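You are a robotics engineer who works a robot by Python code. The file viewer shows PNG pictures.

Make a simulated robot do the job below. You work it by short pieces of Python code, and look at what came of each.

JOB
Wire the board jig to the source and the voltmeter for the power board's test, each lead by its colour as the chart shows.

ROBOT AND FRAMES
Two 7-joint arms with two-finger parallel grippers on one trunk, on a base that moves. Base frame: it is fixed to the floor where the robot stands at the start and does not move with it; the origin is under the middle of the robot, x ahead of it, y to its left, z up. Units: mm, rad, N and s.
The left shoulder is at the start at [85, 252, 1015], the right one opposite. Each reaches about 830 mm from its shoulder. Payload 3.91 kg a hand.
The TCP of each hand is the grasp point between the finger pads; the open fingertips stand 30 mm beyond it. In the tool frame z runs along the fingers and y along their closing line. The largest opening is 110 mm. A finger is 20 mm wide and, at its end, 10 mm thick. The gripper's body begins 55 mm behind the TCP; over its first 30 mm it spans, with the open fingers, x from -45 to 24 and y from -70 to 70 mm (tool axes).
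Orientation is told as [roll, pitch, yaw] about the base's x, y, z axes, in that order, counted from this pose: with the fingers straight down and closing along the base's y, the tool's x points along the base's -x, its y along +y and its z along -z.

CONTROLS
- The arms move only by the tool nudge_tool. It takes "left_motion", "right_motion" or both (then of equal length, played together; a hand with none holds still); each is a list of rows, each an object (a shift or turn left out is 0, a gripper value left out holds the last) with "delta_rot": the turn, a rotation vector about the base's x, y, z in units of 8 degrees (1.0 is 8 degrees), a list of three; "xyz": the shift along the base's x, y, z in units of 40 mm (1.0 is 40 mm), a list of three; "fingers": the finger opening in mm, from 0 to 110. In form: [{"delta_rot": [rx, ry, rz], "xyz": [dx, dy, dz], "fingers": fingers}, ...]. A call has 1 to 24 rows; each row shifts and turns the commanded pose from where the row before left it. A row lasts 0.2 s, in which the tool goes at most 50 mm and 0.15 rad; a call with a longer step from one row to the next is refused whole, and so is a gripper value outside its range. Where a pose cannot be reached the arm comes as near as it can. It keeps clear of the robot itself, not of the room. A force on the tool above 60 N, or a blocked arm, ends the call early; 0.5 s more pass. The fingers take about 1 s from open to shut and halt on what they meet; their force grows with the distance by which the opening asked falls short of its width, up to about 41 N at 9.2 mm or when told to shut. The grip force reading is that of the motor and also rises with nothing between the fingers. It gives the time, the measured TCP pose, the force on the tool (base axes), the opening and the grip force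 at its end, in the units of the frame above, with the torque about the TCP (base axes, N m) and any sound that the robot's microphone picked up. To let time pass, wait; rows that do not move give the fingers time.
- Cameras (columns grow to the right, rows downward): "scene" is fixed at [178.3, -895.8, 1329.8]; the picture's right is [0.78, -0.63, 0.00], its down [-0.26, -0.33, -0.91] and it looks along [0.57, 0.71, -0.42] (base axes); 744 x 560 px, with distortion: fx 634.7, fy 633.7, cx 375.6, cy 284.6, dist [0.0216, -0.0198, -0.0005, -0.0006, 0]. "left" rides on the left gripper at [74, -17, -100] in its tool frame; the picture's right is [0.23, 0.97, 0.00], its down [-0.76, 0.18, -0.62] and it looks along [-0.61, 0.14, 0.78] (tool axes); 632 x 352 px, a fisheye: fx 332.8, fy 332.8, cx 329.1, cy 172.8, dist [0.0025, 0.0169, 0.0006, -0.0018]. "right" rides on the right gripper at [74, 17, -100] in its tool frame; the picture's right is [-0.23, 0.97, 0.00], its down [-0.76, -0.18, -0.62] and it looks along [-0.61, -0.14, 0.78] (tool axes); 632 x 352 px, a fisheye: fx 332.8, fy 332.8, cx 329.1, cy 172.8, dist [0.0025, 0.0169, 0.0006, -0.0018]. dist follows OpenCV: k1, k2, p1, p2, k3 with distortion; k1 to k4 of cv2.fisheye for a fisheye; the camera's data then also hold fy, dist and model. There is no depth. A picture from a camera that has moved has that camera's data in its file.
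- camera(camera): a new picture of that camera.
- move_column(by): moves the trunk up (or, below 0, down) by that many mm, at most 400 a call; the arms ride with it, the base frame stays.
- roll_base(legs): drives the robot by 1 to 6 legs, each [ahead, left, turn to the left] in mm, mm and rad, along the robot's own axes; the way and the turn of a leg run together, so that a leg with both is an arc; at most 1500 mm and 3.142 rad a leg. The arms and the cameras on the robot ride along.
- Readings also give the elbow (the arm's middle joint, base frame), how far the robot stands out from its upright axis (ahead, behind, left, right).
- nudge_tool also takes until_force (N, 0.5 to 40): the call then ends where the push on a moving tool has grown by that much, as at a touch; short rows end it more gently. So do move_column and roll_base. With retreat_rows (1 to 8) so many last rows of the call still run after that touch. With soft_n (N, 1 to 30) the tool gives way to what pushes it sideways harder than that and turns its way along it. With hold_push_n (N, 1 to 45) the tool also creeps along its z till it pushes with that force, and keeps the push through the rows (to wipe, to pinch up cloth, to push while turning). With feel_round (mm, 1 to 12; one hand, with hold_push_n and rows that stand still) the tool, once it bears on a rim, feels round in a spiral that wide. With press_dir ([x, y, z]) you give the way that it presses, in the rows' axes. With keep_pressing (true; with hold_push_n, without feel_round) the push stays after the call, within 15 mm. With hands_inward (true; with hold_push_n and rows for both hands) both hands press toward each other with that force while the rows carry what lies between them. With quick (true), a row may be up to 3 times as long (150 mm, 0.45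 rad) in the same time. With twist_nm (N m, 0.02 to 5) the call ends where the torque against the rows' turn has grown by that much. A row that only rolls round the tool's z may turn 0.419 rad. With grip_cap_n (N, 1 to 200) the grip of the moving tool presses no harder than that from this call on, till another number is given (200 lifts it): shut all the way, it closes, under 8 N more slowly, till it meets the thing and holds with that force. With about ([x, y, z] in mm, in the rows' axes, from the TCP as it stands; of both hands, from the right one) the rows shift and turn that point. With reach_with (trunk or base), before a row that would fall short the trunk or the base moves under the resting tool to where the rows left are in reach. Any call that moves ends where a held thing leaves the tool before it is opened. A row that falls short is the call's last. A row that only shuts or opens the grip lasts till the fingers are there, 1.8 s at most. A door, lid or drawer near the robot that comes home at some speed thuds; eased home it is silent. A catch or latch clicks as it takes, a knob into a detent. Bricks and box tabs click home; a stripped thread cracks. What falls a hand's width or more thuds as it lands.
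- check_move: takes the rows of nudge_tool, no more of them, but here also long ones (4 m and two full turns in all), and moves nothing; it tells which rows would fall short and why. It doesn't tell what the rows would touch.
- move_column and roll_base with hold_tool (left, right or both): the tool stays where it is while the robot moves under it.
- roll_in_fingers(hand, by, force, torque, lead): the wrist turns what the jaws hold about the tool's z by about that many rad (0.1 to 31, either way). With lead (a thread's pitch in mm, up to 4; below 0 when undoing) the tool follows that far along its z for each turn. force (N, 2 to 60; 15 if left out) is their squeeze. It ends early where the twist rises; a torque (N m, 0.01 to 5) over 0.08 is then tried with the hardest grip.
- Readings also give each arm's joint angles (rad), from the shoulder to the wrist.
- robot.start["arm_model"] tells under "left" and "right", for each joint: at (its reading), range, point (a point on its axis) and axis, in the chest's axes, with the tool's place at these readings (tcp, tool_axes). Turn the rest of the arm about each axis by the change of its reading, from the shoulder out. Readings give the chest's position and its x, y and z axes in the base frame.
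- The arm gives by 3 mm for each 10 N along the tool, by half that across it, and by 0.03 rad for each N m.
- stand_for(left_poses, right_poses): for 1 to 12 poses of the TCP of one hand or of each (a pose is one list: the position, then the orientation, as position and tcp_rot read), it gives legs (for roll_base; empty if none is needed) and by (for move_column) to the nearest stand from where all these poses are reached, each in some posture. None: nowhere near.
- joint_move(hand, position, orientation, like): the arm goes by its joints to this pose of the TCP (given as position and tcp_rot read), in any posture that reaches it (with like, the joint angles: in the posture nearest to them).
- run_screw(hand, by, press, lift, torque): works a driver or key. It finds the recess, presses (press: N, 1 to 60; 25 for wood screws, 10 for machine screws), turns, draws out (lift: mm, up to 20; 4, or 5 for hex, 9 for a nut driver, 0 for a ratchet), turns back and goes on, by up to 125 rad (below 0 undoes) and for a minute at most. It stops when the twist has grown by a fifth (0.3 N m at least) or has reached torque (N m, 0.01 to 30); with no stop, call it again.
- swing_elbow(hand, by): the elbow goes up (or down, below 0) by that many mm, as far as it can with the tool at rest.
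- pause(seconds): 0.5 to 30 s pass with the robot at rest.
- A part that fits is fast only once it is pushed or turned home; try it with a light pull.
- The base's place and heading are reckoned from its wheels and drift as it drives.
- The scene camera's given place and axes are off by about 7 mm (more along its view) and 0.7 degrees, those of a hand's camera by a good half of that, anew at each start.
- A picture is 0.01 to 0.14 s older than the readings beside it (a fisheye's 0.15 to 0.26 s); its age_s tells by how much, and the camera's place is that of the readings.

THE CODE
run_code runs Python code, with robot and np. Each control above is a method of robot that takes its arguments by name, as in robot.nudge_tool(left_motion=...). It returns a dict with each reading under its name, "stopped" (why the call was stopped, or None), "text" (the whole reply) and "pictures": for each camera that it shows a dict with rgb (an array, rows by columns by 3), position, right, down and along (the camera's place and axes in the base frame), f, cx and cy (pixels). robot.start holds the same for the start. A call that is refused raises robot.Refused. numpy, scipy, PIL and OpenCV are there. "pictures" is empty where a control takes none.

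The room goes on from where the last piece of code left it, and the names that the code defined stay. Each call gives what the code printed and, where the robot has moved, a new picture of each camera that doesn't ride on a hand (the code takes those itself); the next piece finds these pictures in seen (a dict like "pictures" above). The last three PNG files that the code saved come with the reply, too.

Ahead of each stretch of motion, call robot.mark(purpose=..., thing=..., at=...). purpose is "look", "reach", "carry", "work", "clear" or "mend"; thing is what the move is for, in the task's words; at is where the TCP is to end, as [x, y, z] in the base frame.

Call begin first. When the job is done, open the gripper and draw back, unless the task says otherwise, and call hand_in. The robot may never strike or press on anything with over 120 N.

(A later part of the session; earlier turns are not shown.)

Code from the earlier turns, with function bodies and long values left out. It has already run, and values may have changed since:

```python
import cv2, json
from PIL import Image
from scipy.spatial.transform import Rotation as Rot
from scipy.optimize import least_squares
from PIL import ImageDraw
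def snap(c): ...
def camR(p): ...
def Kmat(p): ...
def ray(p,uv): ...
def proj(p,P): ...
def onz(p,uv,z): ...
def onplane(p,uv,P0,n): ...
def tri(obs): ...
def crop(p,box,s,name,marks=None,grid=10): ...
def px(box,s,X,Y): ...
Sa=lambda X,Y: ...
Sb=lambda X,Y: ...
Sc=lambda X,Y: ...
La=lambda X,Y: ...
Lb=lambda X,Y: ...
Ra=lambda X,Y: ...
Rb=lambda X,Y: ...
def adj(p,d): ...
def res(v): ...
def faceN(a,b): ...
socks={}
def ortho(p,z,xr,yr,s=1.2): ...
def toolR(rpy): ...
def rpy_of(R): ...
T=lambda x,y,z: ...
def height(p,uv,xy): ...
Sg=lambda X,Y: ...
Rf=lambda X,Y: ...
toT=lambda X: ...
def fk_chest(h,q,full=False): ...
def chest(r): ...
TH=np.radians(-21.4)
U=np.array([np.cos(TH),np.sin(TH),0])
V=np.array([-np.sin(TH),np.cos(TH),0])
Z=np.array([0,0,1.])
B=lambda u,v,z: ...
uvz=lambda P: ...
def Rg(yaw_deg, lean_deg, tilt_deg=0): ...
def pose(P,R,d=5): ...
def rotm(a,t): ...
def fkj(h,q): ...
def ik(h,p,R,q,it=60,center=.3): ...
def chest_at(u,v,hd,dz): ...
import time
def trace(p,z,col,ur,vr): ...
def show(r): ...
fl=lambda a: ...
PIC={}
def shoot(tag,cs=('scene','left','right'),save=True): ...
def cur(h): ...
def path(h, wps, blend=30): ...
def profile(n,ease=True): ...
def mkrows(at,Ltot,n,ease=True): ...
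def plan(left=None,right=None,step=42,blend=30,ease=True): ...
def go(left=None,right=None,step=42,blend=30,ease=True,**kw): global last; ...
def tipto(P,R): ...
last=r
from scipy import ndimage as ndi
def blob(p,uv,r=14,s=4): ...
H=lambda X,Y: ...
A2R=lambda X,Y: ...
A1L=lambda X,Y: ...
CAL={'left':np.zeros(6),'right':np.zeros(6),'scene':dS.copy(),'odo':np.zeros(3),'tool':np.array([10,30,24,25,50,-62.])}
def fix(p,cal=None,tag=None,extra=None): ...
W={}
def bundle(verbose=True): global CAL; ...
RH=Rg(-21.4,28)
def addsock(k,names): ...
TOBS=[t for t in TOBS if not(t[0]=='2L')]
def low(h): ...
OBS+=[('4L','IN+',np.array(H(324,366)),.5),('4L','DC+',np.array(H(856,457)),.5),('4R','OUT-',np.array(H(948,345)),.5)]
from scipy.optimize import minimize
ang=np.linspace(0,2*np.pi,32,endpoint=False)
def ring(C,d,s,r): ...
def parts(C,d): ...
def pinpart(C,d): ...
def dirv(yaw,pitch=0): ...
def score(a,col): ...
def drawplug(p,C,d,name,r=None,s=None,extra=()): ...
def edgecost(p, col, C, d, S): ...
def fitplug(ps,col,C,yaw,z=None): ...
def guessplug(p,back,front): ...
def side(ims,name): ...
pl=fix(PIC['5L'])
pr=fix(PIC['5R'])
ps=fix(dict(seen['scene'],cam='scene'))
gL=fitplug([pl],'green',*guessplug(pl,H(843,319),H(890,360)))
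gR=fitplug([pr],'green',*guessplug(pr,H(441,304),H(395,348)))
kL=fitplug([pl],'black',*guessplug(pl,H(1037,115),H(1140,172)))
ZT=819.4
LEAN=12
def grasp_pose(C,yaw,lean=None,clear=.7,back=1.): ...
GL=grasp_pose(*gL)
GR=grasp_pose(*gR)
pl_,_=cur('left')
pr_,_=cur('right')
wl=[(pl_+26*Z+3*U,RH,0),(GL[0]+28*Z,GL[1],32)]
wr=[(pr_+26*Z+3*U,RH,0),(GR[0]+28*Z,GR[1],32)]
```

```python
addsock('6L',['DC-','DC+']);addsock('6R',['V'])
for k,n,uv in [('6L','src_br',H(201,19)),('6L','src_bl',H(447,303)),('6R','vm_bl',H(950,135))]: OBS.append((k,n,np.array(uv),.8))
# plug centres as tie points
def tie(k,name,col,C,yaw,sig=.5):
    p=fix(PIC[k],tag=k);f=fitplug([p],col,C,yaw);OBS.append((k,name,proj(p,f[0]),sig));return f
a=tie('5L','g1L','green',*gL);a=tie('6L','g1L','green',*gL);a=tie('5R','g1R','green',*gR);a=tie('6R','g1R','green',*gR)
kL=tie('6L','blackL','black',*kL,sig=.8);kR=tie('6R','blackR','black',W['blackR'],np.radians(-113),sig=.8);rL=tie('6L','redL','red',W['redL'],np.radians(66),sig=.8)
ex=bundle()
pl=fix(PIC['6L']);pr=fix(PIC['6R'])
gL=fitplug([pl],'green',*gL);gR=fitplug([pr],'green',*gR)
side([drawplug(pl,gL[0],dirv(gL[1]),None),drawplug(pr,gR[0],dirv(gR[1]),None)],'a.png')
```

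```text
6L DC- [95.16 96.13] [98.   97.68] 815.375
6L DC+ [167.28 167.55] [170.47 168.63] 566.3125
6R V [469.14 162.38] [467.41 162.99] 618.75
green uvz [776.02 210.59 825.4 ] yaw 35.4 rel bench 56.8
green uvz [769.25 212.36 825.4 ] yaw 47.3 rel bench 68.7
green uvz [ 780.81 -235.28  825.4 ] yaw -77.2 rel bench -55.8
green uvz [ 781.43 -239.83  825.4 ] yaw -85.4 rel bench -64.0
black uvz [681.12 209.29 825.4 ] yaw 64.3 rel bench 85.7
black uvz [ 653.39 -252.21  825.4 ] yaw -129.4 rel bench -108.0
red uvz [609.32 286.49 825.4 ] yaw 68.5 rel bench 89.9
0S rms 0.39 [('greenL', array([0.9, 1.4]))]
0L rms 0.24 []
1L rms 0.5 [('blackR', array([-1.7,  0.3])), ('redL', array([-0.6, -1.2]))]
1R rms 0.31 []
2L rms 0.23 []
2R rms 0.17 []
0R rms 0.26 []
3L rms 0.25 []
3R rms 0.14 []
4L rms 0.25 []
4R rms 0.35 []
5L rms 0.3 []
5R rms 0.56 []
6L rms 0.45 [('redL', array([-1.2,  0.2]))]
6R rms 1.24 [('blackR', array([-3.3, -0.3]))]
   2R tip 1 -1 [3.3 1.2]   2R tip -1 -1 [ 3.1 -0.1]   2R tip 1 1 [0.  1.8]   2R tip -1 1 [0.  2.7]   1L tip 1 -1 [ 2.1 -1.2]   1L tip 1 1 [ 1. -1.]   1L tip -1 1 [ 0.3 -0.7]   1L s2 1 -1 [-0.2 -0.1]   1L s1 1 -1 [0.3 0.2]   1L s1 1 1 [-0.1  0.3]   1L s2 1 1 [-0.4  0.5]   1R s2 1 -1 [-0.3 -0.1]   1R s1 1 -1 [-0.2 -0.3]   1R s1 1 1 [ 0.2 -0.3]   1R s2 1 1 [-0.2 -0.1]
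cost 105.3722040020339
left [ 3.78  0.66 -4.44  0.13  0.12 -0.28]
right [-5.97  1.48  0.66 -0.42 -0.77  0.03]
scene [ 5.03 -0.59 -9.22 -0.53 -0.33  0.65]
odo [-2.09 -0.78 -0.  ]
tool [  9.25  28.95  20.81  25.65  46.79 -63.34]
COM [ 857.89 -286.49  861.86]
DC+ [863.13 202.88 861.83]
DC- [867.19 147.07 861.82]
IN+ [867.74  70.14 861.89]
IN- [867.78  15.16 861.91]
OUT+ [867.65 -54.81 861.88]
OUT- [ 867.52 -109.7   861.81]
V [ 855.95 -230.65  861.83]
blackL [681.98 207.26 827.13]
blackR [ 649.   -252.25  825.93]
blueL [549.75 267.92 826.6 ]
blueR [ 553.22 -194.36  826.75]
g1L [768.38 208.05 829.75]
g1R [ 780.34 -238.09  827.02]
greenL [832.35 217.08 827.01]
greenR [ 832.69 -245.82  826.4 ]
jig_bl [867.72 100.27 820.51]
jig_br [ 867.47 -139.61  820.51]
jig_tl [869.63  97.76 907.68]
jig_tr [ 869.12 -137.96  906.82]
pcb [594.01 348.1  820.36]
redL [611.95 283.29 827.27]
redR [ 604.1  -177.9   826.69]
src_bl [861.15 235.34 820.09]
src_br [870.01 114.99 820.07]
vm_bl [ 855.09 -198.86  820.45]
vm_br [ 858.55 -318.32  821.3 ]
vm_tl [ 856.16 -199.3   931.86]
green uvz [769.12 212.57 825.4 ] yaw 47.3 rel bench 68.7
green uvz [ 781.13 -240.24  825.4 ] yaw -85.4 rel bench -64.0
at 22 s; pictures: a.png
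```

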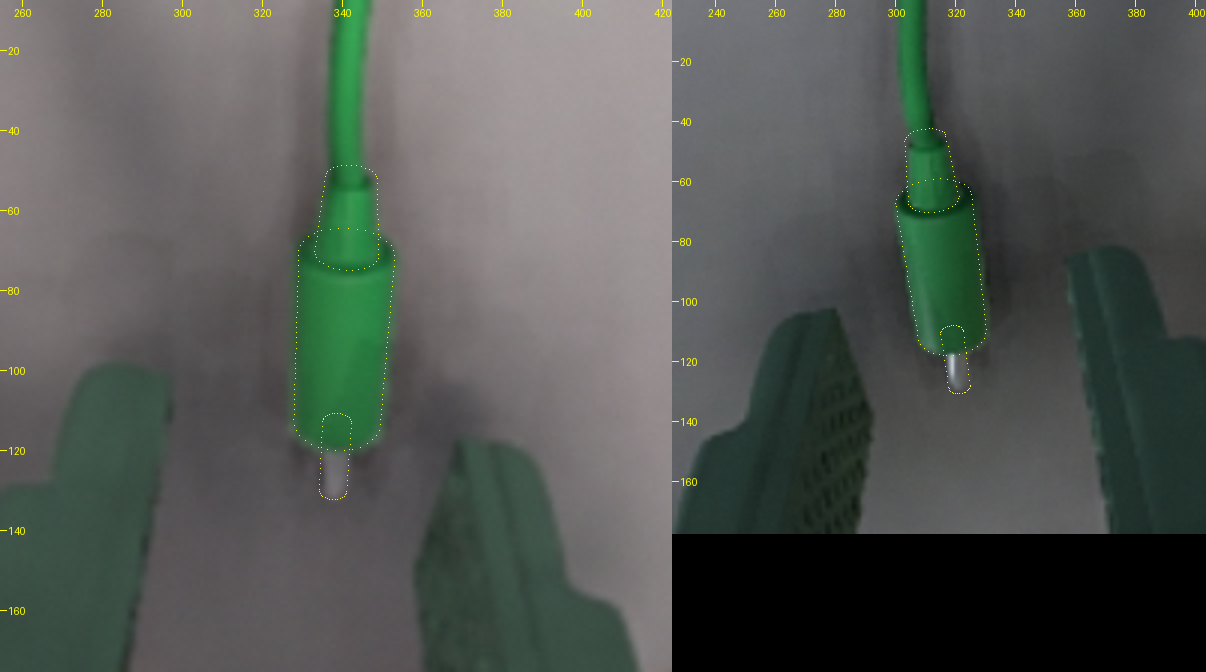

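```python
OBS=[o for o in OBS if o[1] not in('g1L','g1R')]
OBS=[(o[0],o[1],o[2],2.) if o[0][0]=='6' and o[1].startswith('black') else o for o in OBS]
for h in('left','right'):
    c_p,c_R=chest(last);p,R,_,_=fkj(h,last[h+'_joint angles']);pp,RR=cur(h)
    print(h,c_p+c_R@p-pp,np.degrees(Rot.from_matrix(c_R@R@RR.T).as_rotvec()))
import inspect
def bundle(verbose=True):
    global CAL,EX
    names=sorted({o[1] for o in OBS if sum(x[1]==o[1] for x in OBS)>1});ob=[o for o in OBS if o[1] in names]
    tags=sorted({o[0] for o in ob if o[0][-1]!='S'})
    for n in names:
        if n not in W: W[n]=tri([(fix(PIC[o[0]],tag=o[0]),o[2]) for o in ob if o[1]==n])[0]
    by={}
    for o in ob: by.setdefault(o[0],[]).append(o)
    def unpack(v):
        cal={'left':v[0:6],'right':v[6:12],'scene':v[12:18],'odo':v[18:21],'tool':v[21:27]}
        ex=dict(zip(tags,v[27:27+6*len(tags)].reshape(-1,6)));X=dict(zip(names,v[27+6*len(tags):].reshape(-1,3)));return cal,ex,X
    memo={}
    def res(v,rep=False):
        cal,ex,X=unpack(v);r=[]
        for k,os_ in by.items():
            Pw=np.array([X[o[1]] for o in os_]);key=(k,cal[PIC[k]['cam']].tobytes(),cal['odo'].tobytes(),ex[k].tobytes() if k in ex else 0,Pw.tobytes())
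            if key not in memo: memo[key]=proj(fixe(PIC[k],cal,k,ex.get(k)),Pw)-np.array([o[2] for o in os_])
            e=memo[key];r.append((e/np.array([o[3] for o in os_])[:,None]).ravel())
            if rep: print(k,'rms',np.sqrt((e**2).mean()).round(2),(ex[k]*[1,1,1,57,57,57] if k in ex else ''),[(o[1],x.round(1)) for o,x in zip(os_,e) if np.abs(x).max()>1.2])
        t=cal['tool'];key=(cal['left'].tobytes(),cal['right'].tobytes(),t.tobytes())
        if key not in memo or rep:
            cache={};rr=[]
            for k,kind,sx,sy,uv in TOBS:
                p=PIC[k];x={'tip':[sx*t[0],sy*p['gap']/2,t[1]],'s1':[t[2],sy*t[3],t[5]],'s2':[t[2],sy*t[4],t[5]]}[kind]
                if k not in cache: cache[k]=fix(p,cal)
                e=proj(cache[k],p['tp']+p['tR']@x)-uv;rr.append(e/(1. if kind=='tip' else .6))
                if rep: print('  ',k,kind,sx,sy,e.round(1),end='')
            memo[key]=rr
        r+=memo[key]
        for h in('left','right'): r+=[cal[h][:3]/3.5,cal[h][3:]/.007]
        r+=[cal['scene'][:3]/7,cal['scene'][3:]/.009,cal['odo']/[5,5,.01],(t-[9.5,30,23,25,50,-62])/[.7,1,2,20,20,10]]
        for k in tags: r.append(ex[k]/[.5,.5,.5,.002,.002,.002])
        zs=np.array([X[n][2] for n in['DC+','DC-','IN+','IN-','OUT+','OUT-','V','COM']]);r.append((zs-zs.mean())/.2)
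        zs=np.array([X[n][2] for n in names if n[:-1] in('green','red','black','blue')]);r+=[(zs-zs.mean())/.5,[(zs.mean()-ZT-6)/.4]]
        return np.concatenate(r)
    v0=np.r_[CAL['left'],CAL['right'],CAL['scene'],CAL['odo'],CAL['tool'],np.array([EX.get(k,np.zeros(6)) for k in tags]).ravel(),np.array([W[n] for n in names]).ravel()]
    s=least_squares(res,v0,x_scale='jac',loss='soft_l1',f_scale=2,max_nfev=20)
    CAL,EX,X=unpack(s.x);W.update(X)
    if verbose:
        res(s.x,True);print();print('cost',s.cost)
    for k,v in CAL.items(): print(k,v*([1,1,1,57.3,57.3,57.3] if k in('left','right','scene') else 1))
    for n in socks: print(n,uvz(W[n]))
def fixe(p,cal=None,tag=None,e=None):
    q=fix(p,cal,tag)
    if e is None: return q
    arm=q['position']-p['tp'];return adj(q,np.r_[e[:3]+np.cross(e[3:],arm),e[3:]])
EX={}
t0=time.time();bundle();print(time.time()-t0)
pl=fix(PIC['6L']);pr=fix(PIC['6R'])
gL=fitplug([pl],'green',*gL);gR=fitplug([pr],'green',*gR)
```

```text
left [ 0.61 -0.49 -0.03] [ 0.02  0.   -0.02]
right [-0.14  0.03  2.39] [-0.08 -0.13 -0.09]
0S rms 0.36  [('greenL', array([0.9, 1.4]))]
0L rms 0.2 [ 0.19 -0.15  0.18 -0.2  -0.08  0.04] []
1L rms 0.43 [-0.02 -0.03  0.32 -0.05 -0.05  0.16] [('blackR', array([-1.4, -0.3]))]
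1R rms 0.3 [-0.14 -0.03 -0.14 -0.05  0.14  0.02] []
2L rms 0.23 [ 0.27  0.78 -0.11  0.06  0.    0.15] []
2R rms 0.16 [ 0.19  0.02  0.31 -0.03 -0.04  0.05] []
0R rms 0.22 [-0.21  0.15 -0.17  0.02  0.11  0.03] []
3L rms 0.22 [-0.17 -0.05 -0.32 -0.01  0.02 -0.01] []
3R rms 0.12 [ 0.06  0.48 -1.25  0.01  0.03  0.04] []
4L rms 0.23 [-0.22 -0.03  0.03  0.02 -0.02 -0.04] []
4R rms 0.34 [-0.52 -0.53  0.6   0.   -0.04 -0.02] []
5L rms 0.04 [-0.16 -0.08 -0.13  0.03  0.   -0.04] []
5R rms 0.11 [ 0.12 -0.34  0.21  0.03 -0.03 -0.07] []
6L rms 0.52 [ 0.46 -0.64 -0.64  0.   -0.04 -0.13] [('blackL', array([-1.3,  0.2]))]
6R rms 2.68 [ 0.13  0.54  0.34  0.02 -0.   -0.01] [('blackR', array([-6.4, -1.2]))]
   2R tip 1 -1 [2.4 1.3]   2R tip -1 -1 [ 2.3 -0.1]   2R tip 1 1 [-0.2  1.7]   2R tip -1 1 [-0.2  2.5]   1L tip 1 -1 [ 2.2 -0.9]   1L tip 1 1 [ 1.5 -0.7]   1L tip -1 1 [ 0.7 -0.5]   1L s2 1 -1 [-0.2 -0.1]   1L s1 1 -1 [0.3 0.1]   1L s1 1 1 [-0.2  0.2]   1L s2 1 1 [-0.5  0.4]   1R s2 1 -1 [-0.4 -0.1]   1R s1 1 -1 [-0.2 -0.2]   1R s1 1 1 [ 0.2 -0.2]   1R s2 1 1 [-0.2 -0. ]
cost 70.62673045861892
left [ 3.73  0.46 -3.11  0.11  0.12 -0.28]
right [-6.07  1.63  2.18 -0.44 -0.86  0.01]
scene [ 4.64 -0.76 -7.87 -0.59 -0.25  0.61]
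odo [-2.07  0.11 -0.  ]
tool [  9.2   29.97  20.18  25.91  47.28 -61.55]
DC+ [863.41 202.83 860.79]
DC- [867.43 147.09 860.76]
IN+ [868.09  70.16 860.81]
IN- [868.1   15.26 860.83]
OUT+ [868.12 -54.84 860.8 ]
OUT- [ 867.99 -109.69  860.75]
V [ 856.51 -230.6   860.79]
COM [ 858.5  -286.38  860.79]
6.231234312057495
green uvz [769.05 211.8  825.4 ] yaw 47.4 rel bench 68.8
green uvz [ 781.3  -239.63  825.4 ] yaw -85.4 rel bench -64.0
at 22 s; pictures: none, as the robot has not moved
```

```python
OBS=[o for o in OBS if not(o[0]=='6R' and o[1]=='blackR')]
GL=grasp_pose(*gL,clear=.9);GR=grasp_pose(*gR,clear=.9)
robot.mark(purpose='reach',thing='green lead plugs',at=fl(GR[0]))
r=go(left=[(GL[0]+12*Z,GL[1],28),(GL[0],GL[1],28)],right=[(GR[0]+12*Z,GR[1],28),(GR[0],GR[1],28)],step=18,blend=6)
print(low('left'),low('right'),uvz(GL[0]),uvz(GR[0]))
def closing(hands,f=0):
    global last
    rows={}
    for h in hands:
        dz=(ZT+.8-low(h));F=last[h+'_force'][2]
        dz=float(np.clip(dz,-2,2)) if abs(dz)>.7 else 0.
        if F>2: dz=max(dz,F*.3)
        rows[h+'_motion']=[{'xyz':[0,0,dz/40],'fingers':f},{'fingers':f},{'fingers':f},{'fingers':f}];print(h,'dz',dz)
    last=robot.nudge_tool(**rows);show(last)
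closing(['left','right'])
print(low('left'),low('right'))
shoot('7',('left','right'))
```

```text
left uvz [766.9 205.4 852. ] rpy [  0.1 -12.2  47.2] F [ 0.1 -0.3 -0.3] gap 27.9 gf 0.1 q [1.794, 0.614, -1.656, 1.566, -1.911, 1.496, -0.941]
right uvz [ 776.9 -232.8  852.7] rpy [  0.1 -12.1 -85.2] F [0.2 0.6 0.5] gap 28.0 gf 0.0 q [1.805, 0.574, -1.662, 1.517, -1.908, 1.473, -1.04]
t 24.2 stopped None {"left joints allow a turn about the tool's z of": [2.094, -4.363], "right joints allow a turn about the tool's z of": [4.538, -1.92]}
820.5406413617294 821.2240860072407 [766.66 205.65 851.72] [ 778.4  -233.71  851.72]
left dz 0.0
right dz -1.0240860072407258
left uvz [767.  205.4 851.9] rpy [ -0.1 -11.9  47.2] F [0.1 0.  0.6] gap 11.2 gf 40.8 q [1.794, 0.616, -1.655, 1.566, -1.908, 1.492, -0.944]
right uvz [ 777.8 -233.6  852.7] rpy [  0.1 -12.1 -85.2] F [ 0.5 -0.1 -0.4] gap 11.5 gf 41.1 q [1.803, 0.574, -1.662, 1.517, -1.909, 1.471, -1.04]
t 25.1 stopped None {'left_mean force': [0.09, 0.25, -0.36], 'right_mean force': [-0.08, -0.14, -0.2], "left joints allow a turn about the tool's z of": [2.094, -4.363], "right joints allow a turn about the tool's z of": [4.538, -1.92]}
820.4511206461336 821.240220058921
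at 25 s; pictures: scene, left.png, right.png
```

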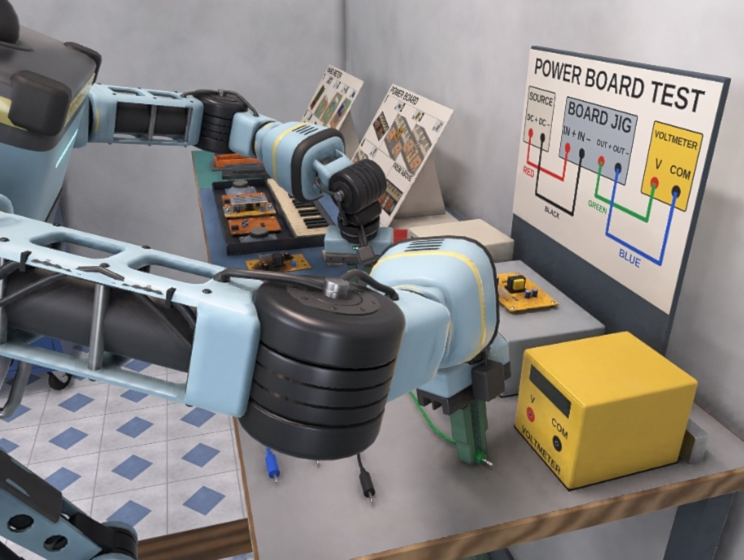

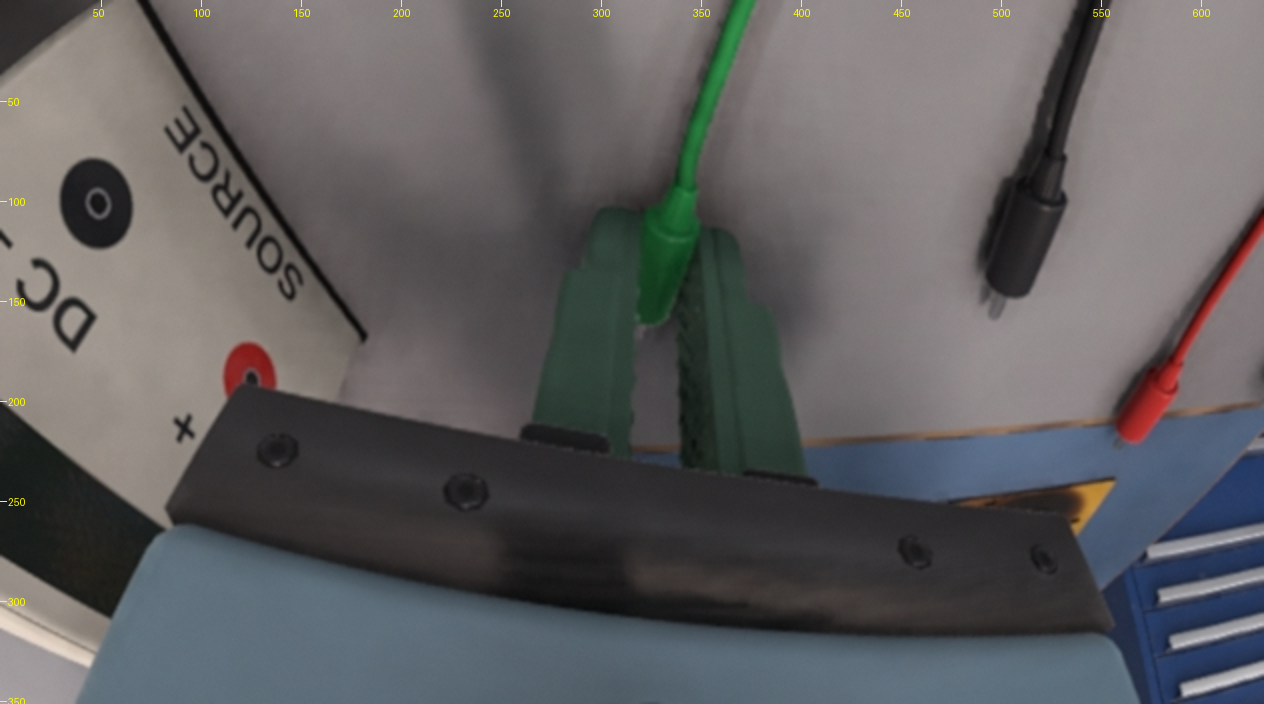

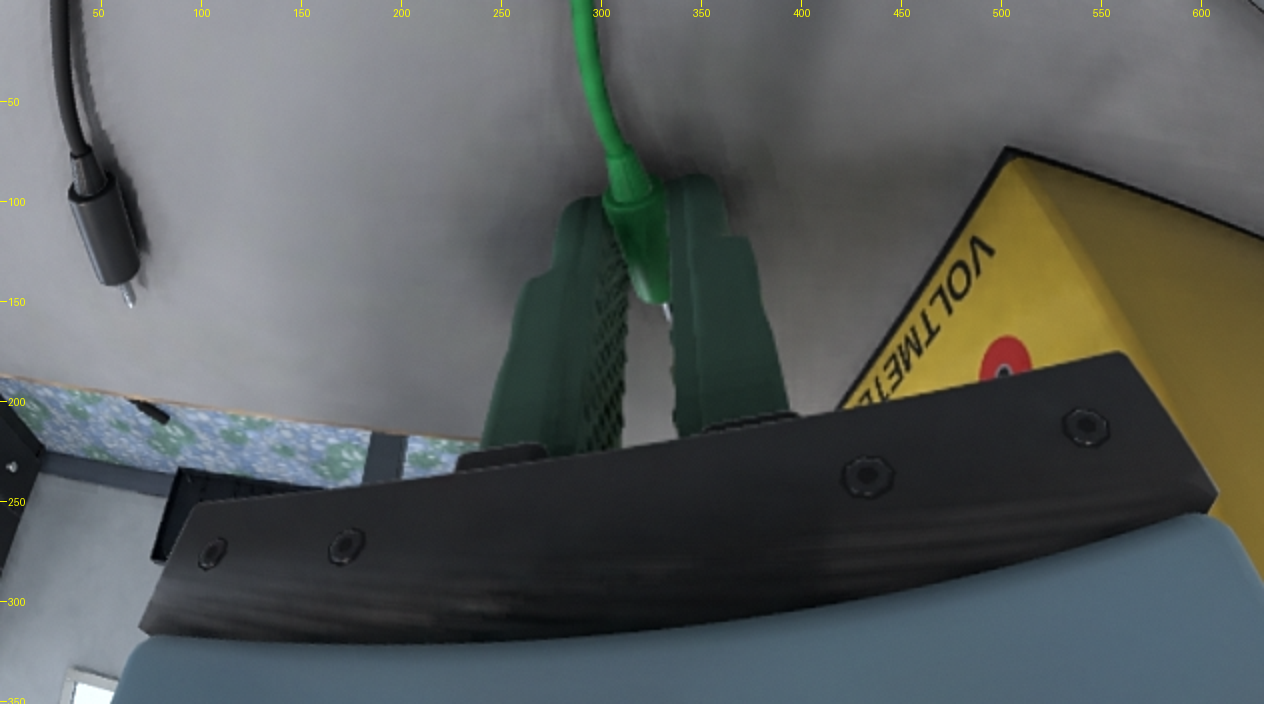

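```python
HELD={}
def record(h,C,yaw):
    p,R=cur(h);c=R.T@(C-p);c[1]=0;d=R.T@dirv(yaw);d[1]=0;d/=np.linalg.norm(d);HELD[h]=(c,d);print(h,'held',c,np.degrees(np.arctan2(d[2],-d[0])))
record('left',*gL);record('right',*gR)
def heldw(h):
    p,R=cur(h);return p+R@HELD[h][0],R@HELD[h][1]
NY={'DC+':4.15,'DC-':4.15,'IN+':0,'IN-':0,'OUT+':0,'OUT-':0,'V':1.8,'COM':1.8}
def normal(s): return dirv(TH+np.radians(NY[s]))
def ins_pose(h,s,gap,off=np.zeros(3)):
    # gap: from the pin's tip (27 ahead of the plug's middle) to the face
    c,d=HELD[h];R=Rg(np.degrees(TH)+NY[s],np.degrees(np.arctan2(d[2],-d[0])))
    return W[s]+off-normal(s)*(27+gap)-R@c,R
side([drawplug(fix(PIC['7'+h[0].upper()]),*heldw(h),None,r=70,s=5) for h in('left','right')],'a.png')
pl_,Rl=cur('left');pr_,Rr=cur('right')
IL=ins_pose('left','OUT+',10);IR=ins_pose('right','V',10)
wl=[(pl_+35*Z-10*V,Rl),(ins_pose('left','OUT+',40)[0]+8*Z+15*V,IL[1]),IL]
wr=[(pr_+30*Z,Rr),(ins_pose('right','V',40)[0]+4*Z,IR[1]),IR]
print(robot.check_move(**plan(left=wl,right=wr,step=30))['text'])
```

```text
left held [-1.05  0.   27.3 ] 11.917156904602448
right held [-1.09  0.   28.15] 12.089015871200104
every row is in reach
at 25 s; pictures: scene, a.png
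```

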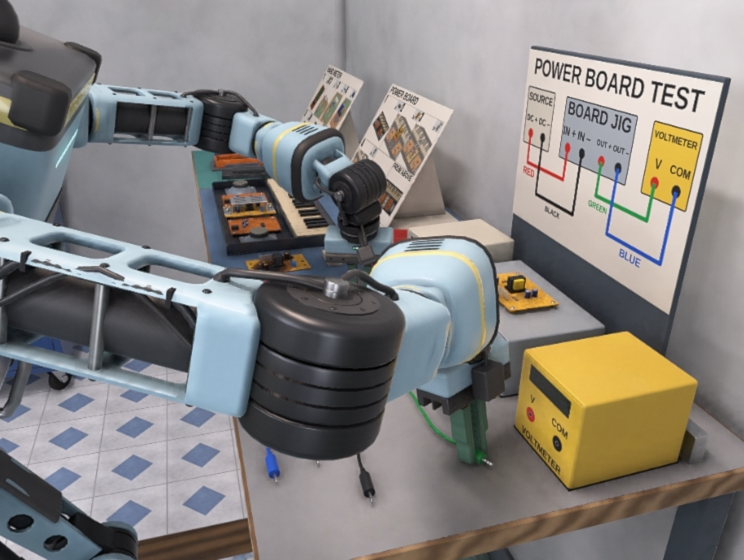

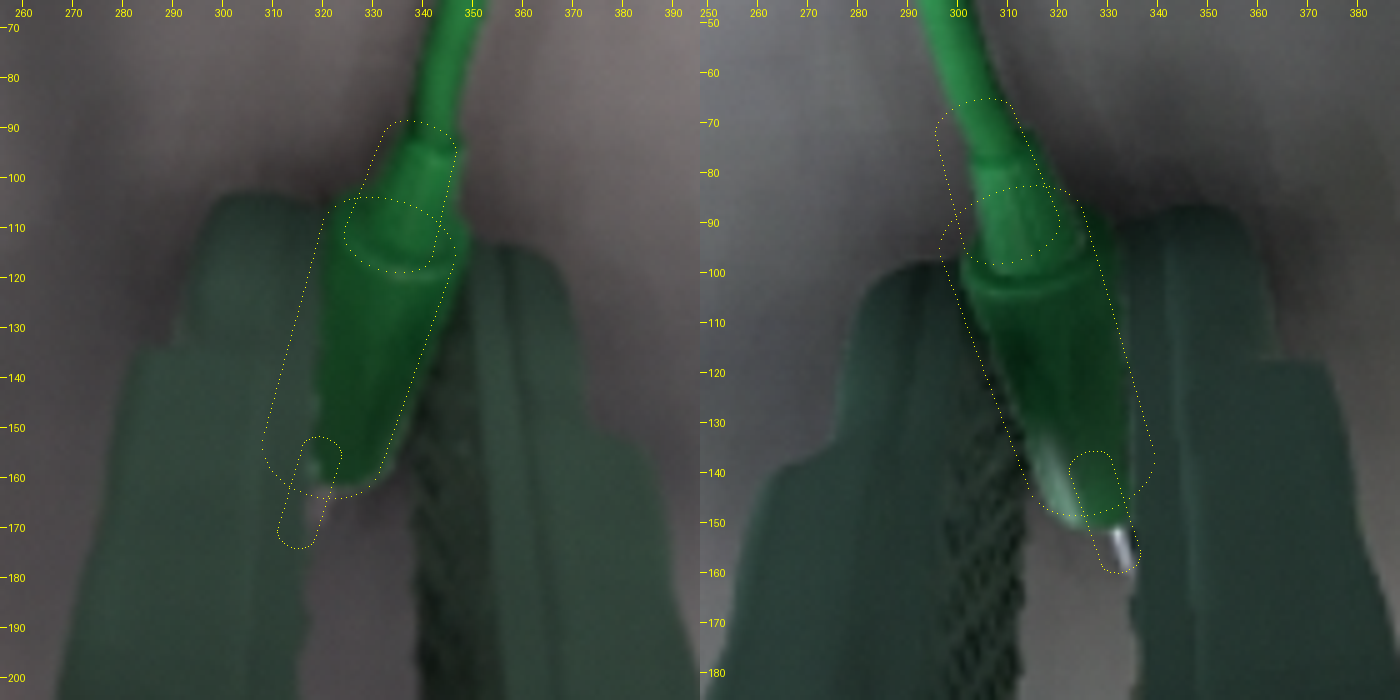

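```python
TOBS+=[('3L','tip',1,1,(334.4,108.6))]*4+[('3R','tip',1,1,(317.2,93.3))]*4
for k in('1L','2R'): PIC[k]['gap']=110.9
bundle()
IL=ins_pose('left','OUT+',10);IR=ins_pose('right','V',10)
wl=[(pl_+35*Z-10*V,Rl),(ins_pose('left','OUT+',40)[0]+8*Z+15*V,IL[1]),IL]
wr=[(pr_+30*Z,Rr),(ins_pose('right','V',40)[0]+4*Z,IR[1]),IR]
robot.mark(purpose='carry',thing='green lead plugs',at=fl(IR[0]))
r=go(left=wl,right=wr,step=30,blend=20)
print(uvz(IL[0]),uvz(IR[0]))
shoot('8',('left','right'))
```

```text
0S rms 0.35  [('greenL', array([0.9, 1.3]))]
0L rms 0.19 [ 0.1  -0.17  0.05 -0.16 -0.02  0.02] []
1L rms 0.42 [-0.08  0.13  0.25  0.03 -0.01  0.16] []
1R rms 0.31 [-0.01  0.06 -0.07 -0.03  0.06  0.02] []
2L rms 0.23 [ 0.25  0.89 -0.23  0.1   0.01  0.16] []
2R rms 0.16 [ 0.39 -0.    0.5  -0.04 -0.08  0.05] []
0R rms 0.21 [-0.12  0.18 -0.09  0.05  0.05  0.01] []
3L rms 0.22 [-0.17  0.01 -0.36  0.    0.01 -0.01] []
3R rms 0.11 [ 0.07  0.41 -1.05  0.    0.03  0.03] []
4L rms 0.23 [-0.19 -0.01  0.    0.03 -0.02 -0.04] []
4R rms 0.34 [-0.62 -0.59  0.79  0.   -0.04 -0.02] []
5L rms 0.04 [-0.11 -0.03 -0.22  0.05  0.01 -0.02] []
5R rms 0.14 [ 0.14 -0.3   0.43  0.05 -0.07 -0.07] []
6L rms 0.46 [ 0.33 -0.45 -0.69  0.02 -0.02 -0.14] []
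6R rms 0.3 [-0.05 -0.01  0.15  0.01 -0.01 -0.  ] []
   2R tip 1 -1 [2.5 2.2]   2R tip -1 -1 [2.  0.1]   2R tip 1 1 [0.5 2.4]   2R tip -1 1 [0.5 2.3]   1L tip 1 -1 [ 2.2 -0.8]   1L tip 1 1 [ 2.1 -0.6]   1L tip -1 1 [ 1.7 -1.1]   1L s2 1 -1 [-0.1 -0.2]   1L s1 1 -1 [0.4 0. ]   1L s1 1 1 [0.3 0.1]   1L s2 1 1 [-0.   0.3]   1R s2 1 -1 [0.  0.1]   1R s1 1 -1 [ 0.1 -0.1]   1R s1 1 1 [ 0.2 -0.1]   1R s2 1 1 [-0.1  0. ]   3L tip 1 1 [-3.3  1. ]   3L tip 1 1 [-3.3  1. ]   3L tip 1 1 [-3.3  1. ]   3L tip 1 1 [-3.3  1. ]   3R tip 1 1 [-1.6 -1.5]   3R tip 1 1 [-1.6 -1.5]   3R tip 1 1 [-1.6 -1.5]   3R tip 1 1 [-1.6 -1.5]
cost 92.62787495110408
left [ 4.07  0.36 -2.97  0.15  0.05 -0.23]
right [-5.81  1.85  2.17 -0.4  -0.73  0.09]
scene [ 3.07  0.52 -6.51 -0.63 -0.18  0.48]
odo [-1.69  1.28 -0.  ]
tool [  9.03  30.77  20.11  26.12  47.66 -61.17]
DC+ [863.39 202.6  860.64]
DC- [867.3  146.82 860.61]
IN+ [867.84  69.91 860.66]
IN- [867.76  15.02 860.68]
OUT+ [867.68 -55.05 860.66]
OUT- [ 867.45 -109.83  860.62]
V [ 855.87 -230.57  860.63]
COM [ 857.79 -286.35  860.62]
left uvz [823.7 -54.9 886.6] rpy [ -0.2 -12.1 -21.3] F [-0.3  0.8 -0.4] gap 11.2 gf 41.0 q [1.847, -0.033, -1.641, 0.99, -1.841, 1.333, -2.07]
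right uvz [ 810.6 -232.8  887. ] rpy [  0.  -12.1 -19.8] F [-0.1  0.4  0. ] gap 11.5 gf 40.8 q [1.874, 0.641, -1.67, 1.511, -1.82, 1.262, -2.253]
t 29.0 stopped None {"left joints allow a turn about the tool's z of": [0.873, -5.236], "right joints allow a turn about the tool's z of": [5.411, -0.698]}
[824.02 -55.05 887.16] [ 811.94 -231.95  887.94]
at 29 s; pictures: scene, left.png, right.png
```

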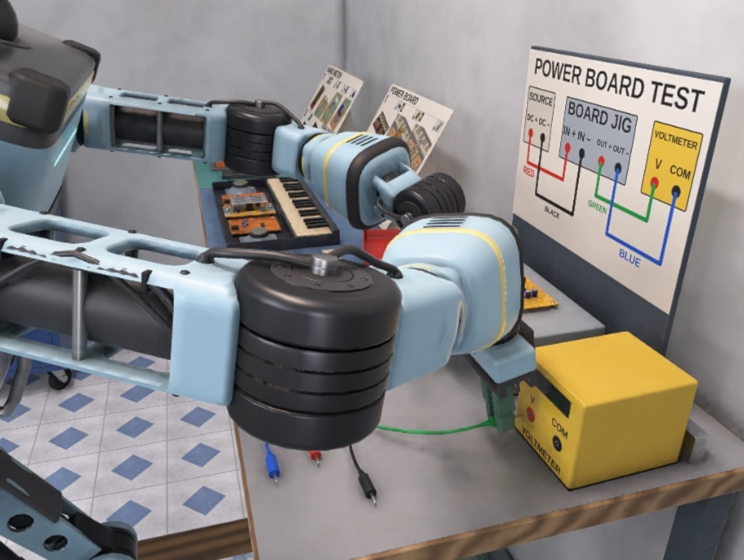

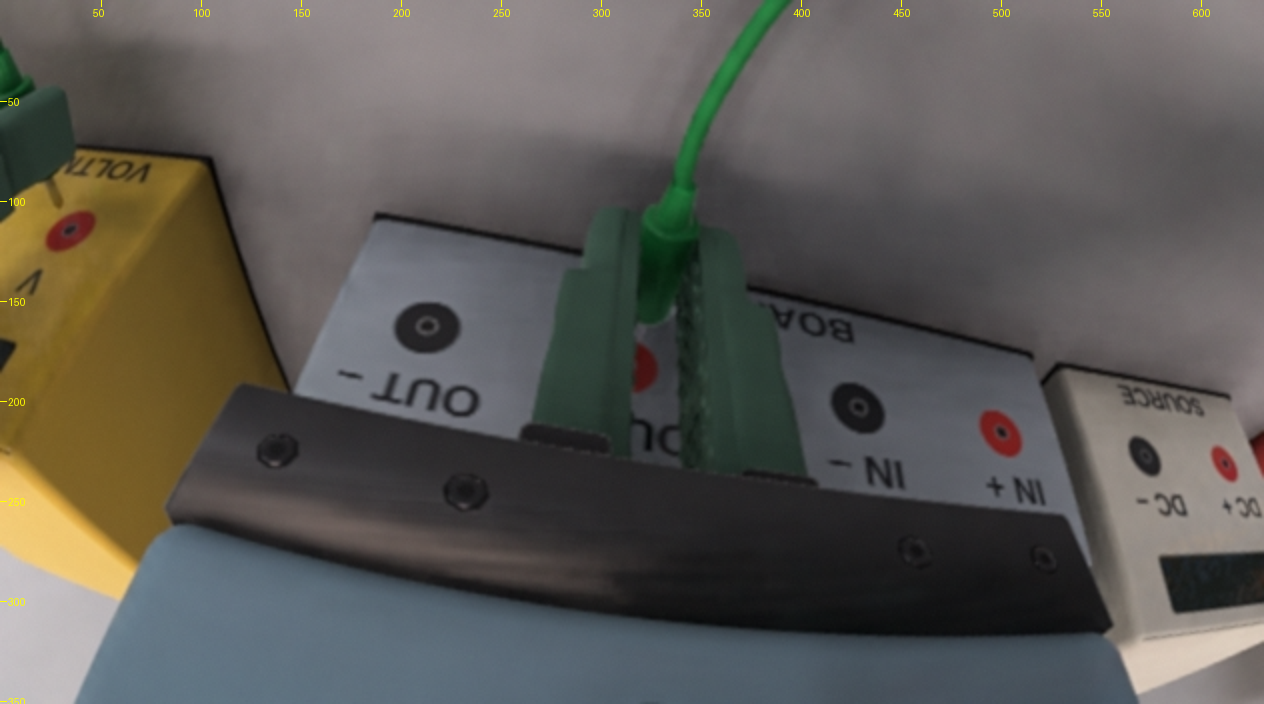

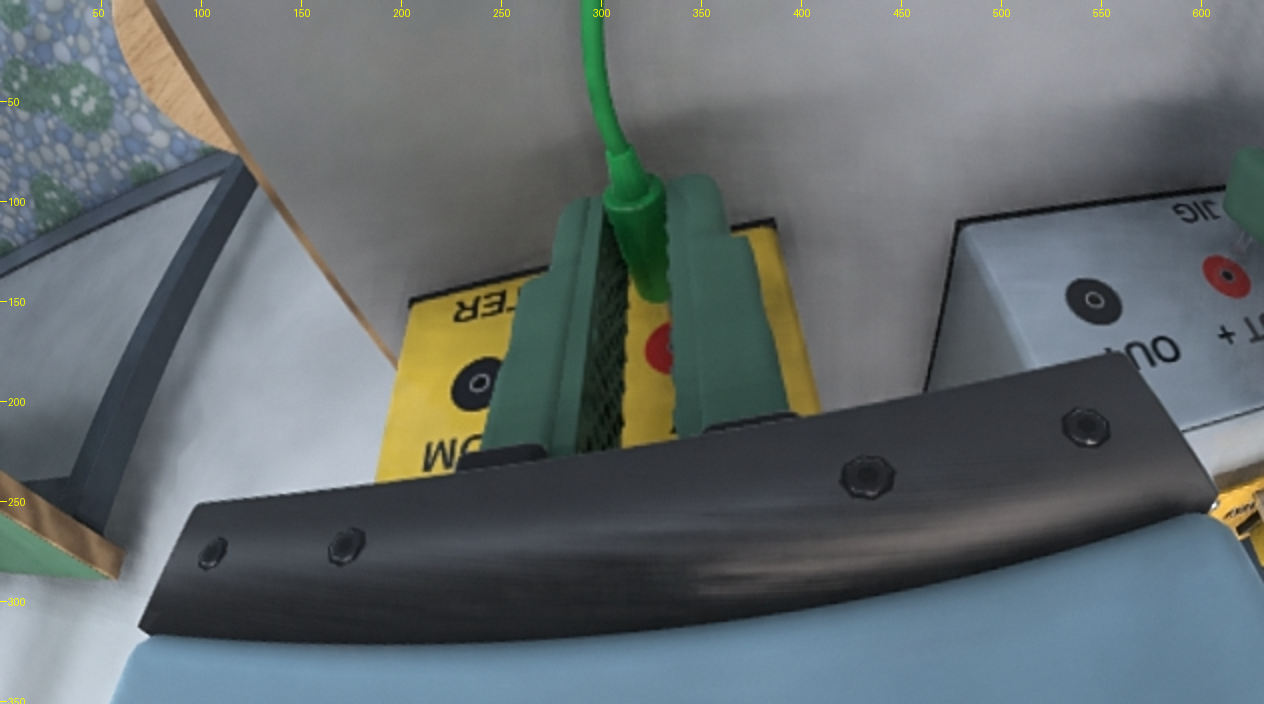

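```python
TOBS=[t for t in TOBS if t[0] not in('3L','3R')]
addsock('8L',['OUT-','IN-','IN+','DC-','DC+'])
OBS+=[('8L','V',np.array(H(69.5,230)),.5),('8R','COM',np.array(H(480,383)),.5),('8R','OUT-',np.array(H(1094.5,300)),.5),('8R','OUT+',np.array(H(1227.5,275)),.5)]
for k,n,uv in [('8L','jig_br',H(374,212)),('8L','jig_bl',H(1034,353)),('8L','vm_bl',H(213,156)),('8R','vm_br',H(408,299)),('8R','vm_bl',H(775,217)),('8R','jig_br',H(956,219))]: OBS.append((k,n,np.array(uv),1.))
bundle(False)
def cam(k): return fixe(PIC[k],None,k,EX.get(k))
PIC['8S']=dict(seen['scene'],cam='scene')
def views(h,s,ks,name,dc=np.zeros(3)):
    C,d=heldw(h);C=C+dc;ims=[]
    for k in ks:
        p=cam(k);uv=proj(p,C+d*24);r=int(32*p['f']/np.linalg.norm(C-p['position']));sc=max(int(300/r),2)
        box=(int(uv[0])-r,int(uv[1])-r,int(uv[0])+r,int(uv[1])+r);print(k,box[:2],sc,'offset',sum(i.width for i in ims))
        im=crop(p,box,sc,None,grid=10);dr=ImageDraw.Draw(im)
        for P in parts(C,d)+[pinpart(C,d),ring(W[s],normal(s),0,9.5)]:
            hl=cv2.convexHull(((proj(p,P)-box[:2]+.5)*sc).astype(np.float32))[:,0]
            for a,b in zip(hl,np.roll(hl,1,0)):
                n=max(int(np.linalg.norm(a-b)/5),1)
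                for t in np.arange(n)/n: dr.point(tuple(a+(b-a)*t),fill=(0,255,255))
        ims.append(im)
    side(ims,name)
    print(h,'tip-socket',uvz(C+27*d-W[s]),'dir',uvz(d))
HELD['left'][0][1]=1.2;HELD['right'][0][1]=1.6
views('right','V',['8R','8L','8S'],'a.png');views('left','OUT+',['8L','8R'],'b.png')
```

```text
8L OUT- [215.58 162.06] [213.26 163.46] 648.6875
8L IN- [430.92 202.24] [428.37 203.6 ] 489.875
8L IN+ [501.9 214.7] [499.87 216.22] 329.6875
8L DC- [573.42 226.36] [571.9  227.67] 208.4375
8L DC+ [613.08 230.15] [611.78 231.52] 136.6875
left [ 3.97  0.41 -3.09  0.11  0.11 -0.3 ]
right [-5.9   1.73  2.25 -0.43 -0.86  0.06]
scene [ 3.31  0.04 -6.52 -0.64 -0.21  0.53]
odo [-2.04  1.01 -0.  ]
tool [  9.21  30.62  20.3   25.96  47.36 -61.44]
DC+ [863.21 202.73 860.86]
DC- [867.21 147.   860.82]
IN+ [867.94  70.06 860.87]
IN- [867.95  15.12 860.86]
OUT+ [867.76 -54.78 860.91]
OUT- [ 867.7  -109.61  860.86]
V [ 856.04 -230.52  860.87]
COM [ 858.04 -286.37  860.84]
8R (260, 77) 4 offset 0
8L (-22, 46) 6 offset 592
8S (492, 390) 11 offset 1180
right tip-socket [-11.52   0.31  -1.17] dir [1.   0.03 0.  ]
8L (250, 97) 4 offset 0
8R (573, 73) 6 offset 552
left tip-socket [-10.26   1.04  -0.68] dir [1. 0. 0.]
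at 29 s; pictures: a.png, b.png
```

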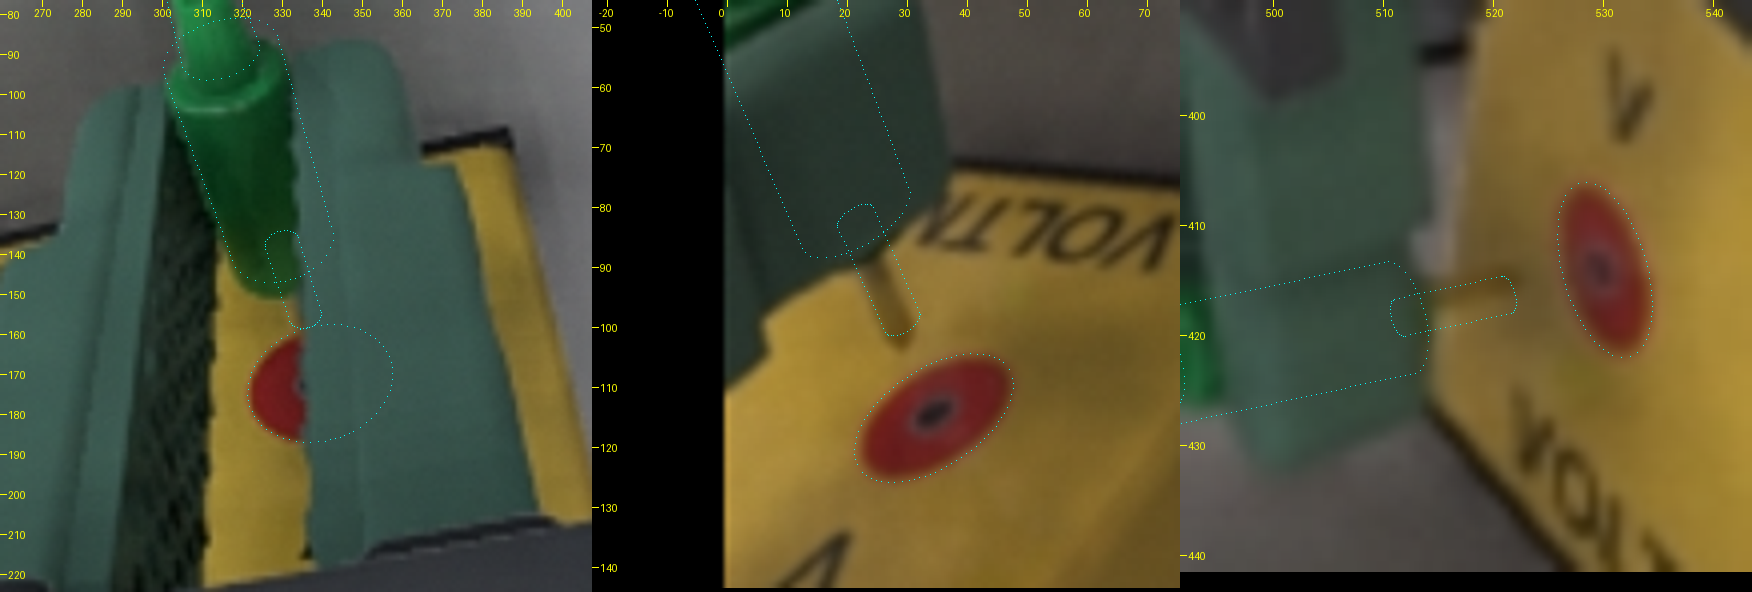

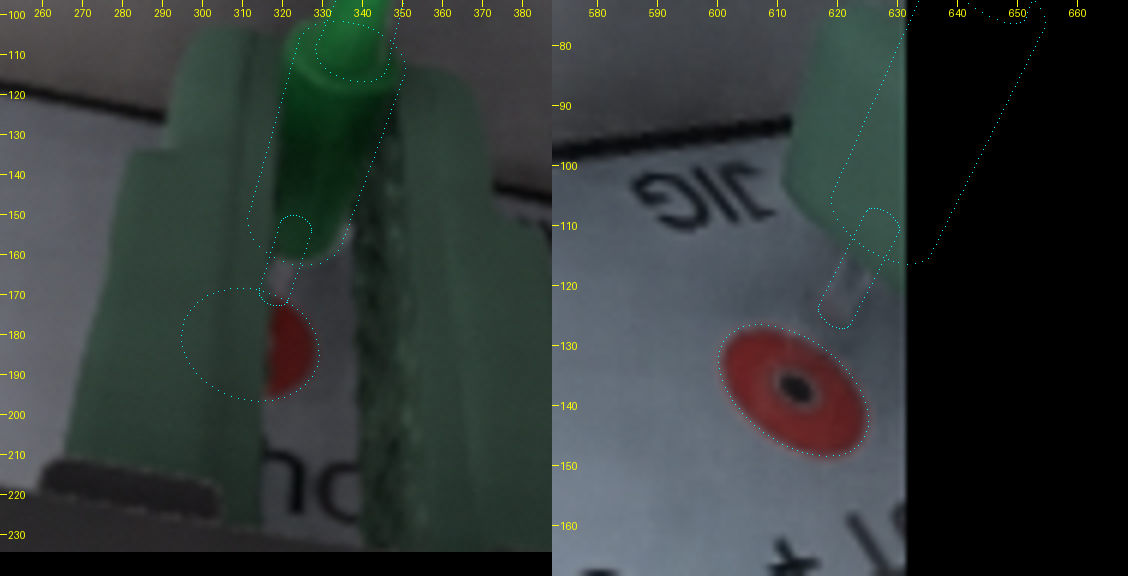

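```python
def shift_held(h,dw):
    p,R=cur(h);HELD[h]=(HELD[h][0]+R.T@dw,HELD[h][1])
shift_held('right',1.2*Z);shift_held('left',.2*Z)
def state(h,s):
    C,d=heldw(h);n=normal(s);e=C+27*d-W[s];print(h,s,'depth',(e@n).round(1),'lat',(e@np.cross(Z,n)).round(1),'up',e[2].round(1),'F',uvz(np.array(last[h+'_force'])),'T',uvz(np.array(last[h+'_ft_torque'])))
def hgo(h,wps,**kw): return go(**{h:wps},**kw)
A=ins_pose('right','V',3);Bp=ins_pose('right','V',-15)
robot.mark(purpose='work',thing='green plug into V',at=fl(Bp[0]))
r=hgo('right',[A,Bp],step=4,blend=3,ease=False,until_force=14)
state('right','V');print(r['text'][-400:])
shoot('9',('left','right'),save=False);PIC['9S']=dict(seen['scene'],cam='scene') if False else dict(snap('scene'),cam='scene')
views('right','V',['9R','9L','9S'],'a.png')
```

```text
left uvz [823.2 -54.8 886.9] rpy [ -0.2 -12.1 -21.3] F [-0.6  0.2  0.2] gap 11.2 gf 41.2 q [1.847, -0.031, -1.641, 0.991, -1.841, 1.333, -2.068]
right uvz [ 834.6 -231.8  888.5] rpy [ -0.1 -11.3 -19.7] F [-9.1  0.4  0.4] gap 11.5 gf 40.8 q [1.871, 0.579, -1.656, 1.374, -1.787, 1.264, -2.337]
t 30.8 stopped None {"right joints allow a turn about the tool's z of": [5.411, -0.698], 'heard': 'snap'}
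right V depth 12.2 lat 0.8 up 1.1 F [-9.08  0.42  0.4 ] T [-0.05  0.22  0.01]
-1.787, 1.264, -2.337]
right_elbow: [368.6, -602.3, 1128.7]
right joints allow a turn about the tool's z of: [5.411, -0.698]
trunk travel left (down, up): [-424.0, 91.0]
robot x, y, heading: [194.9, -101.1, -0.376]
stands out: [651.0, 280.0, 309.0, 480.0]
chest position: [231.0, -110.9, 1172.2]
chest axes: [[0.849, -0.3376, -0.4064], [0.3695, 0.9292, 0.0001], [0.3777, -0.1502, 0.9137]]
heard: snap
9R (264, 82) 4 offset 0
9L (-6, 79) 6 offset 592
9S (511, 386) 12 offset 1156
right tip-socket [12.13  1.2   1.06] dir [ 1.    0.03 -0.01]
at 31 s; pictures: scene, a.png
```

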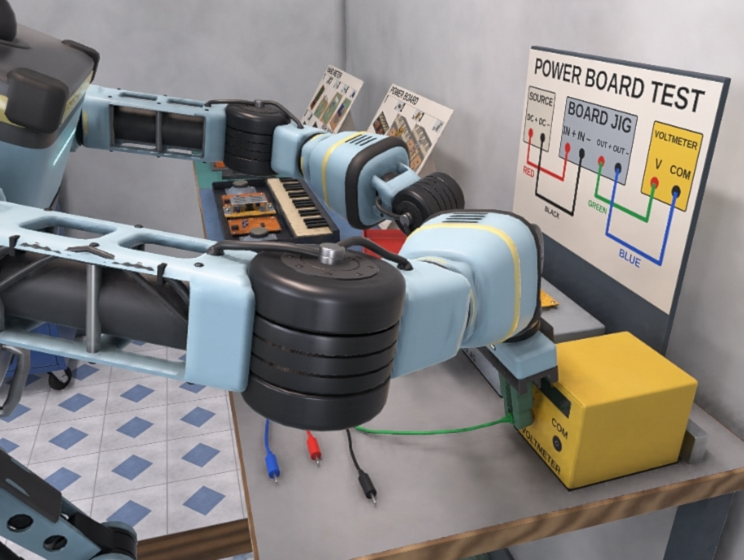

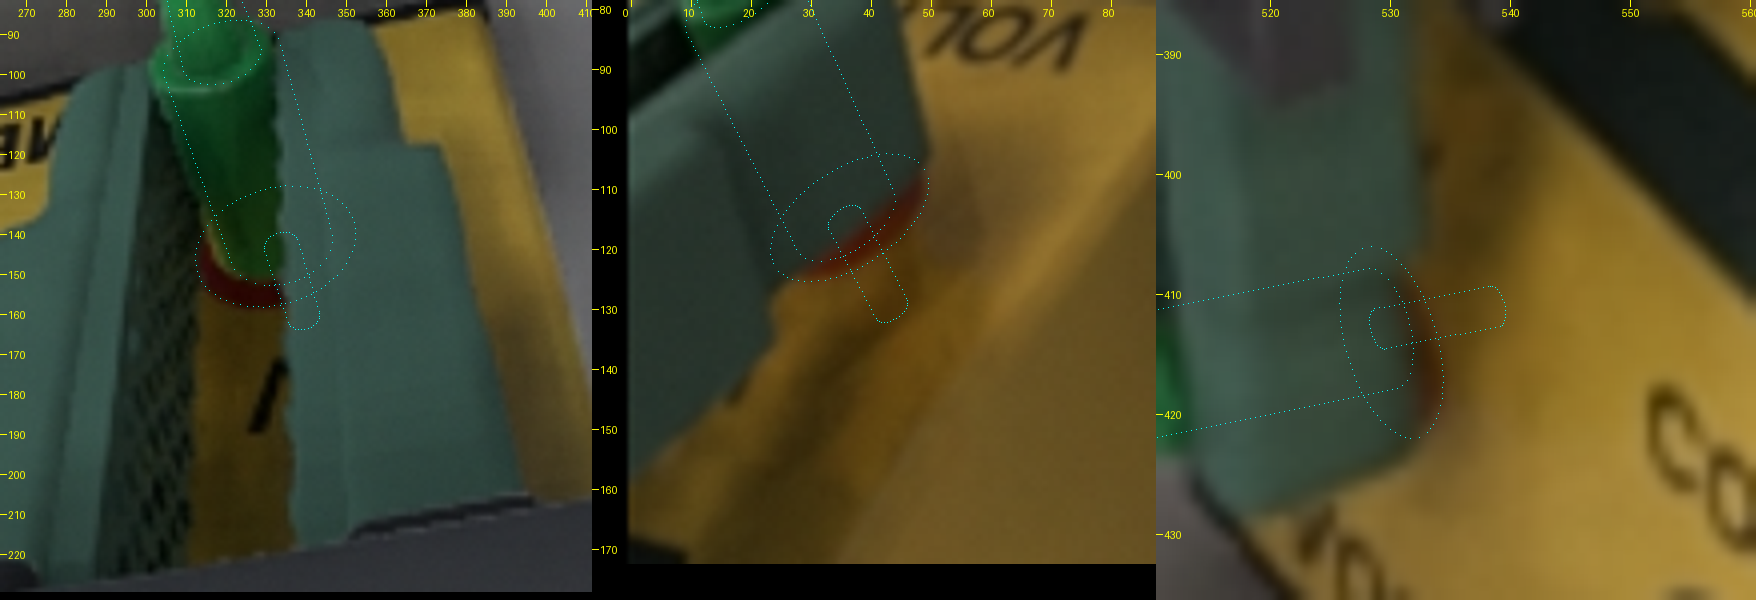

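```python
def along(h,s,ds,**kw):
    global last
    n=normal(s);last=robot.nudge_tool(**{h+'_motion':[{'xyz':fl(n*d/40)} for d in ds]},**kw)
    state(h,s);print('   mean F',uvz(np.array(last.get(h+'_mean force',last[h+'_force']))),last['stopped'],last.get('heard'))
along('right','V',[1.8,0,0])
robot.mark(purpose='work',thing='green plug in V, light pull',at=fl(cur('right')[0]))
along('right','V',[-3,-2.3,0,0])
```

```text
right V depth 12.2 lat 0.8 up 1.1 F [-13.09  -1.69   2.3 ] T [-0.06  0.23 -0.05]
   mean F [-13.27  -1.62   1.23] None None
right V depth 12.2 lat 0.9 up 1.2 F [-0.6  -0.66  0.1 ] T [-0.01  0.08  0.02]
   mean F [-0.54 -0.35 -0.57] None None
at 32 s; pictures: scene
```

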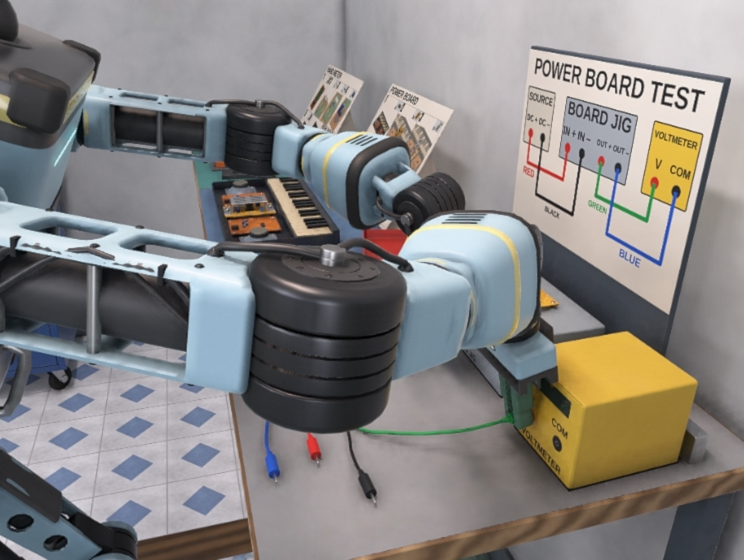

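```python
along('right','V',[-1.5,0,0])
```

```text
right V depth 12.2 lat 0.8 up 1.3 F [ 2.93  1.58 -0.9 ] T [ 0.06 -0.03  0.08]
   mean F [ 2.88  0.72 -1.12] None None
at 33 s; pictures: scene
```

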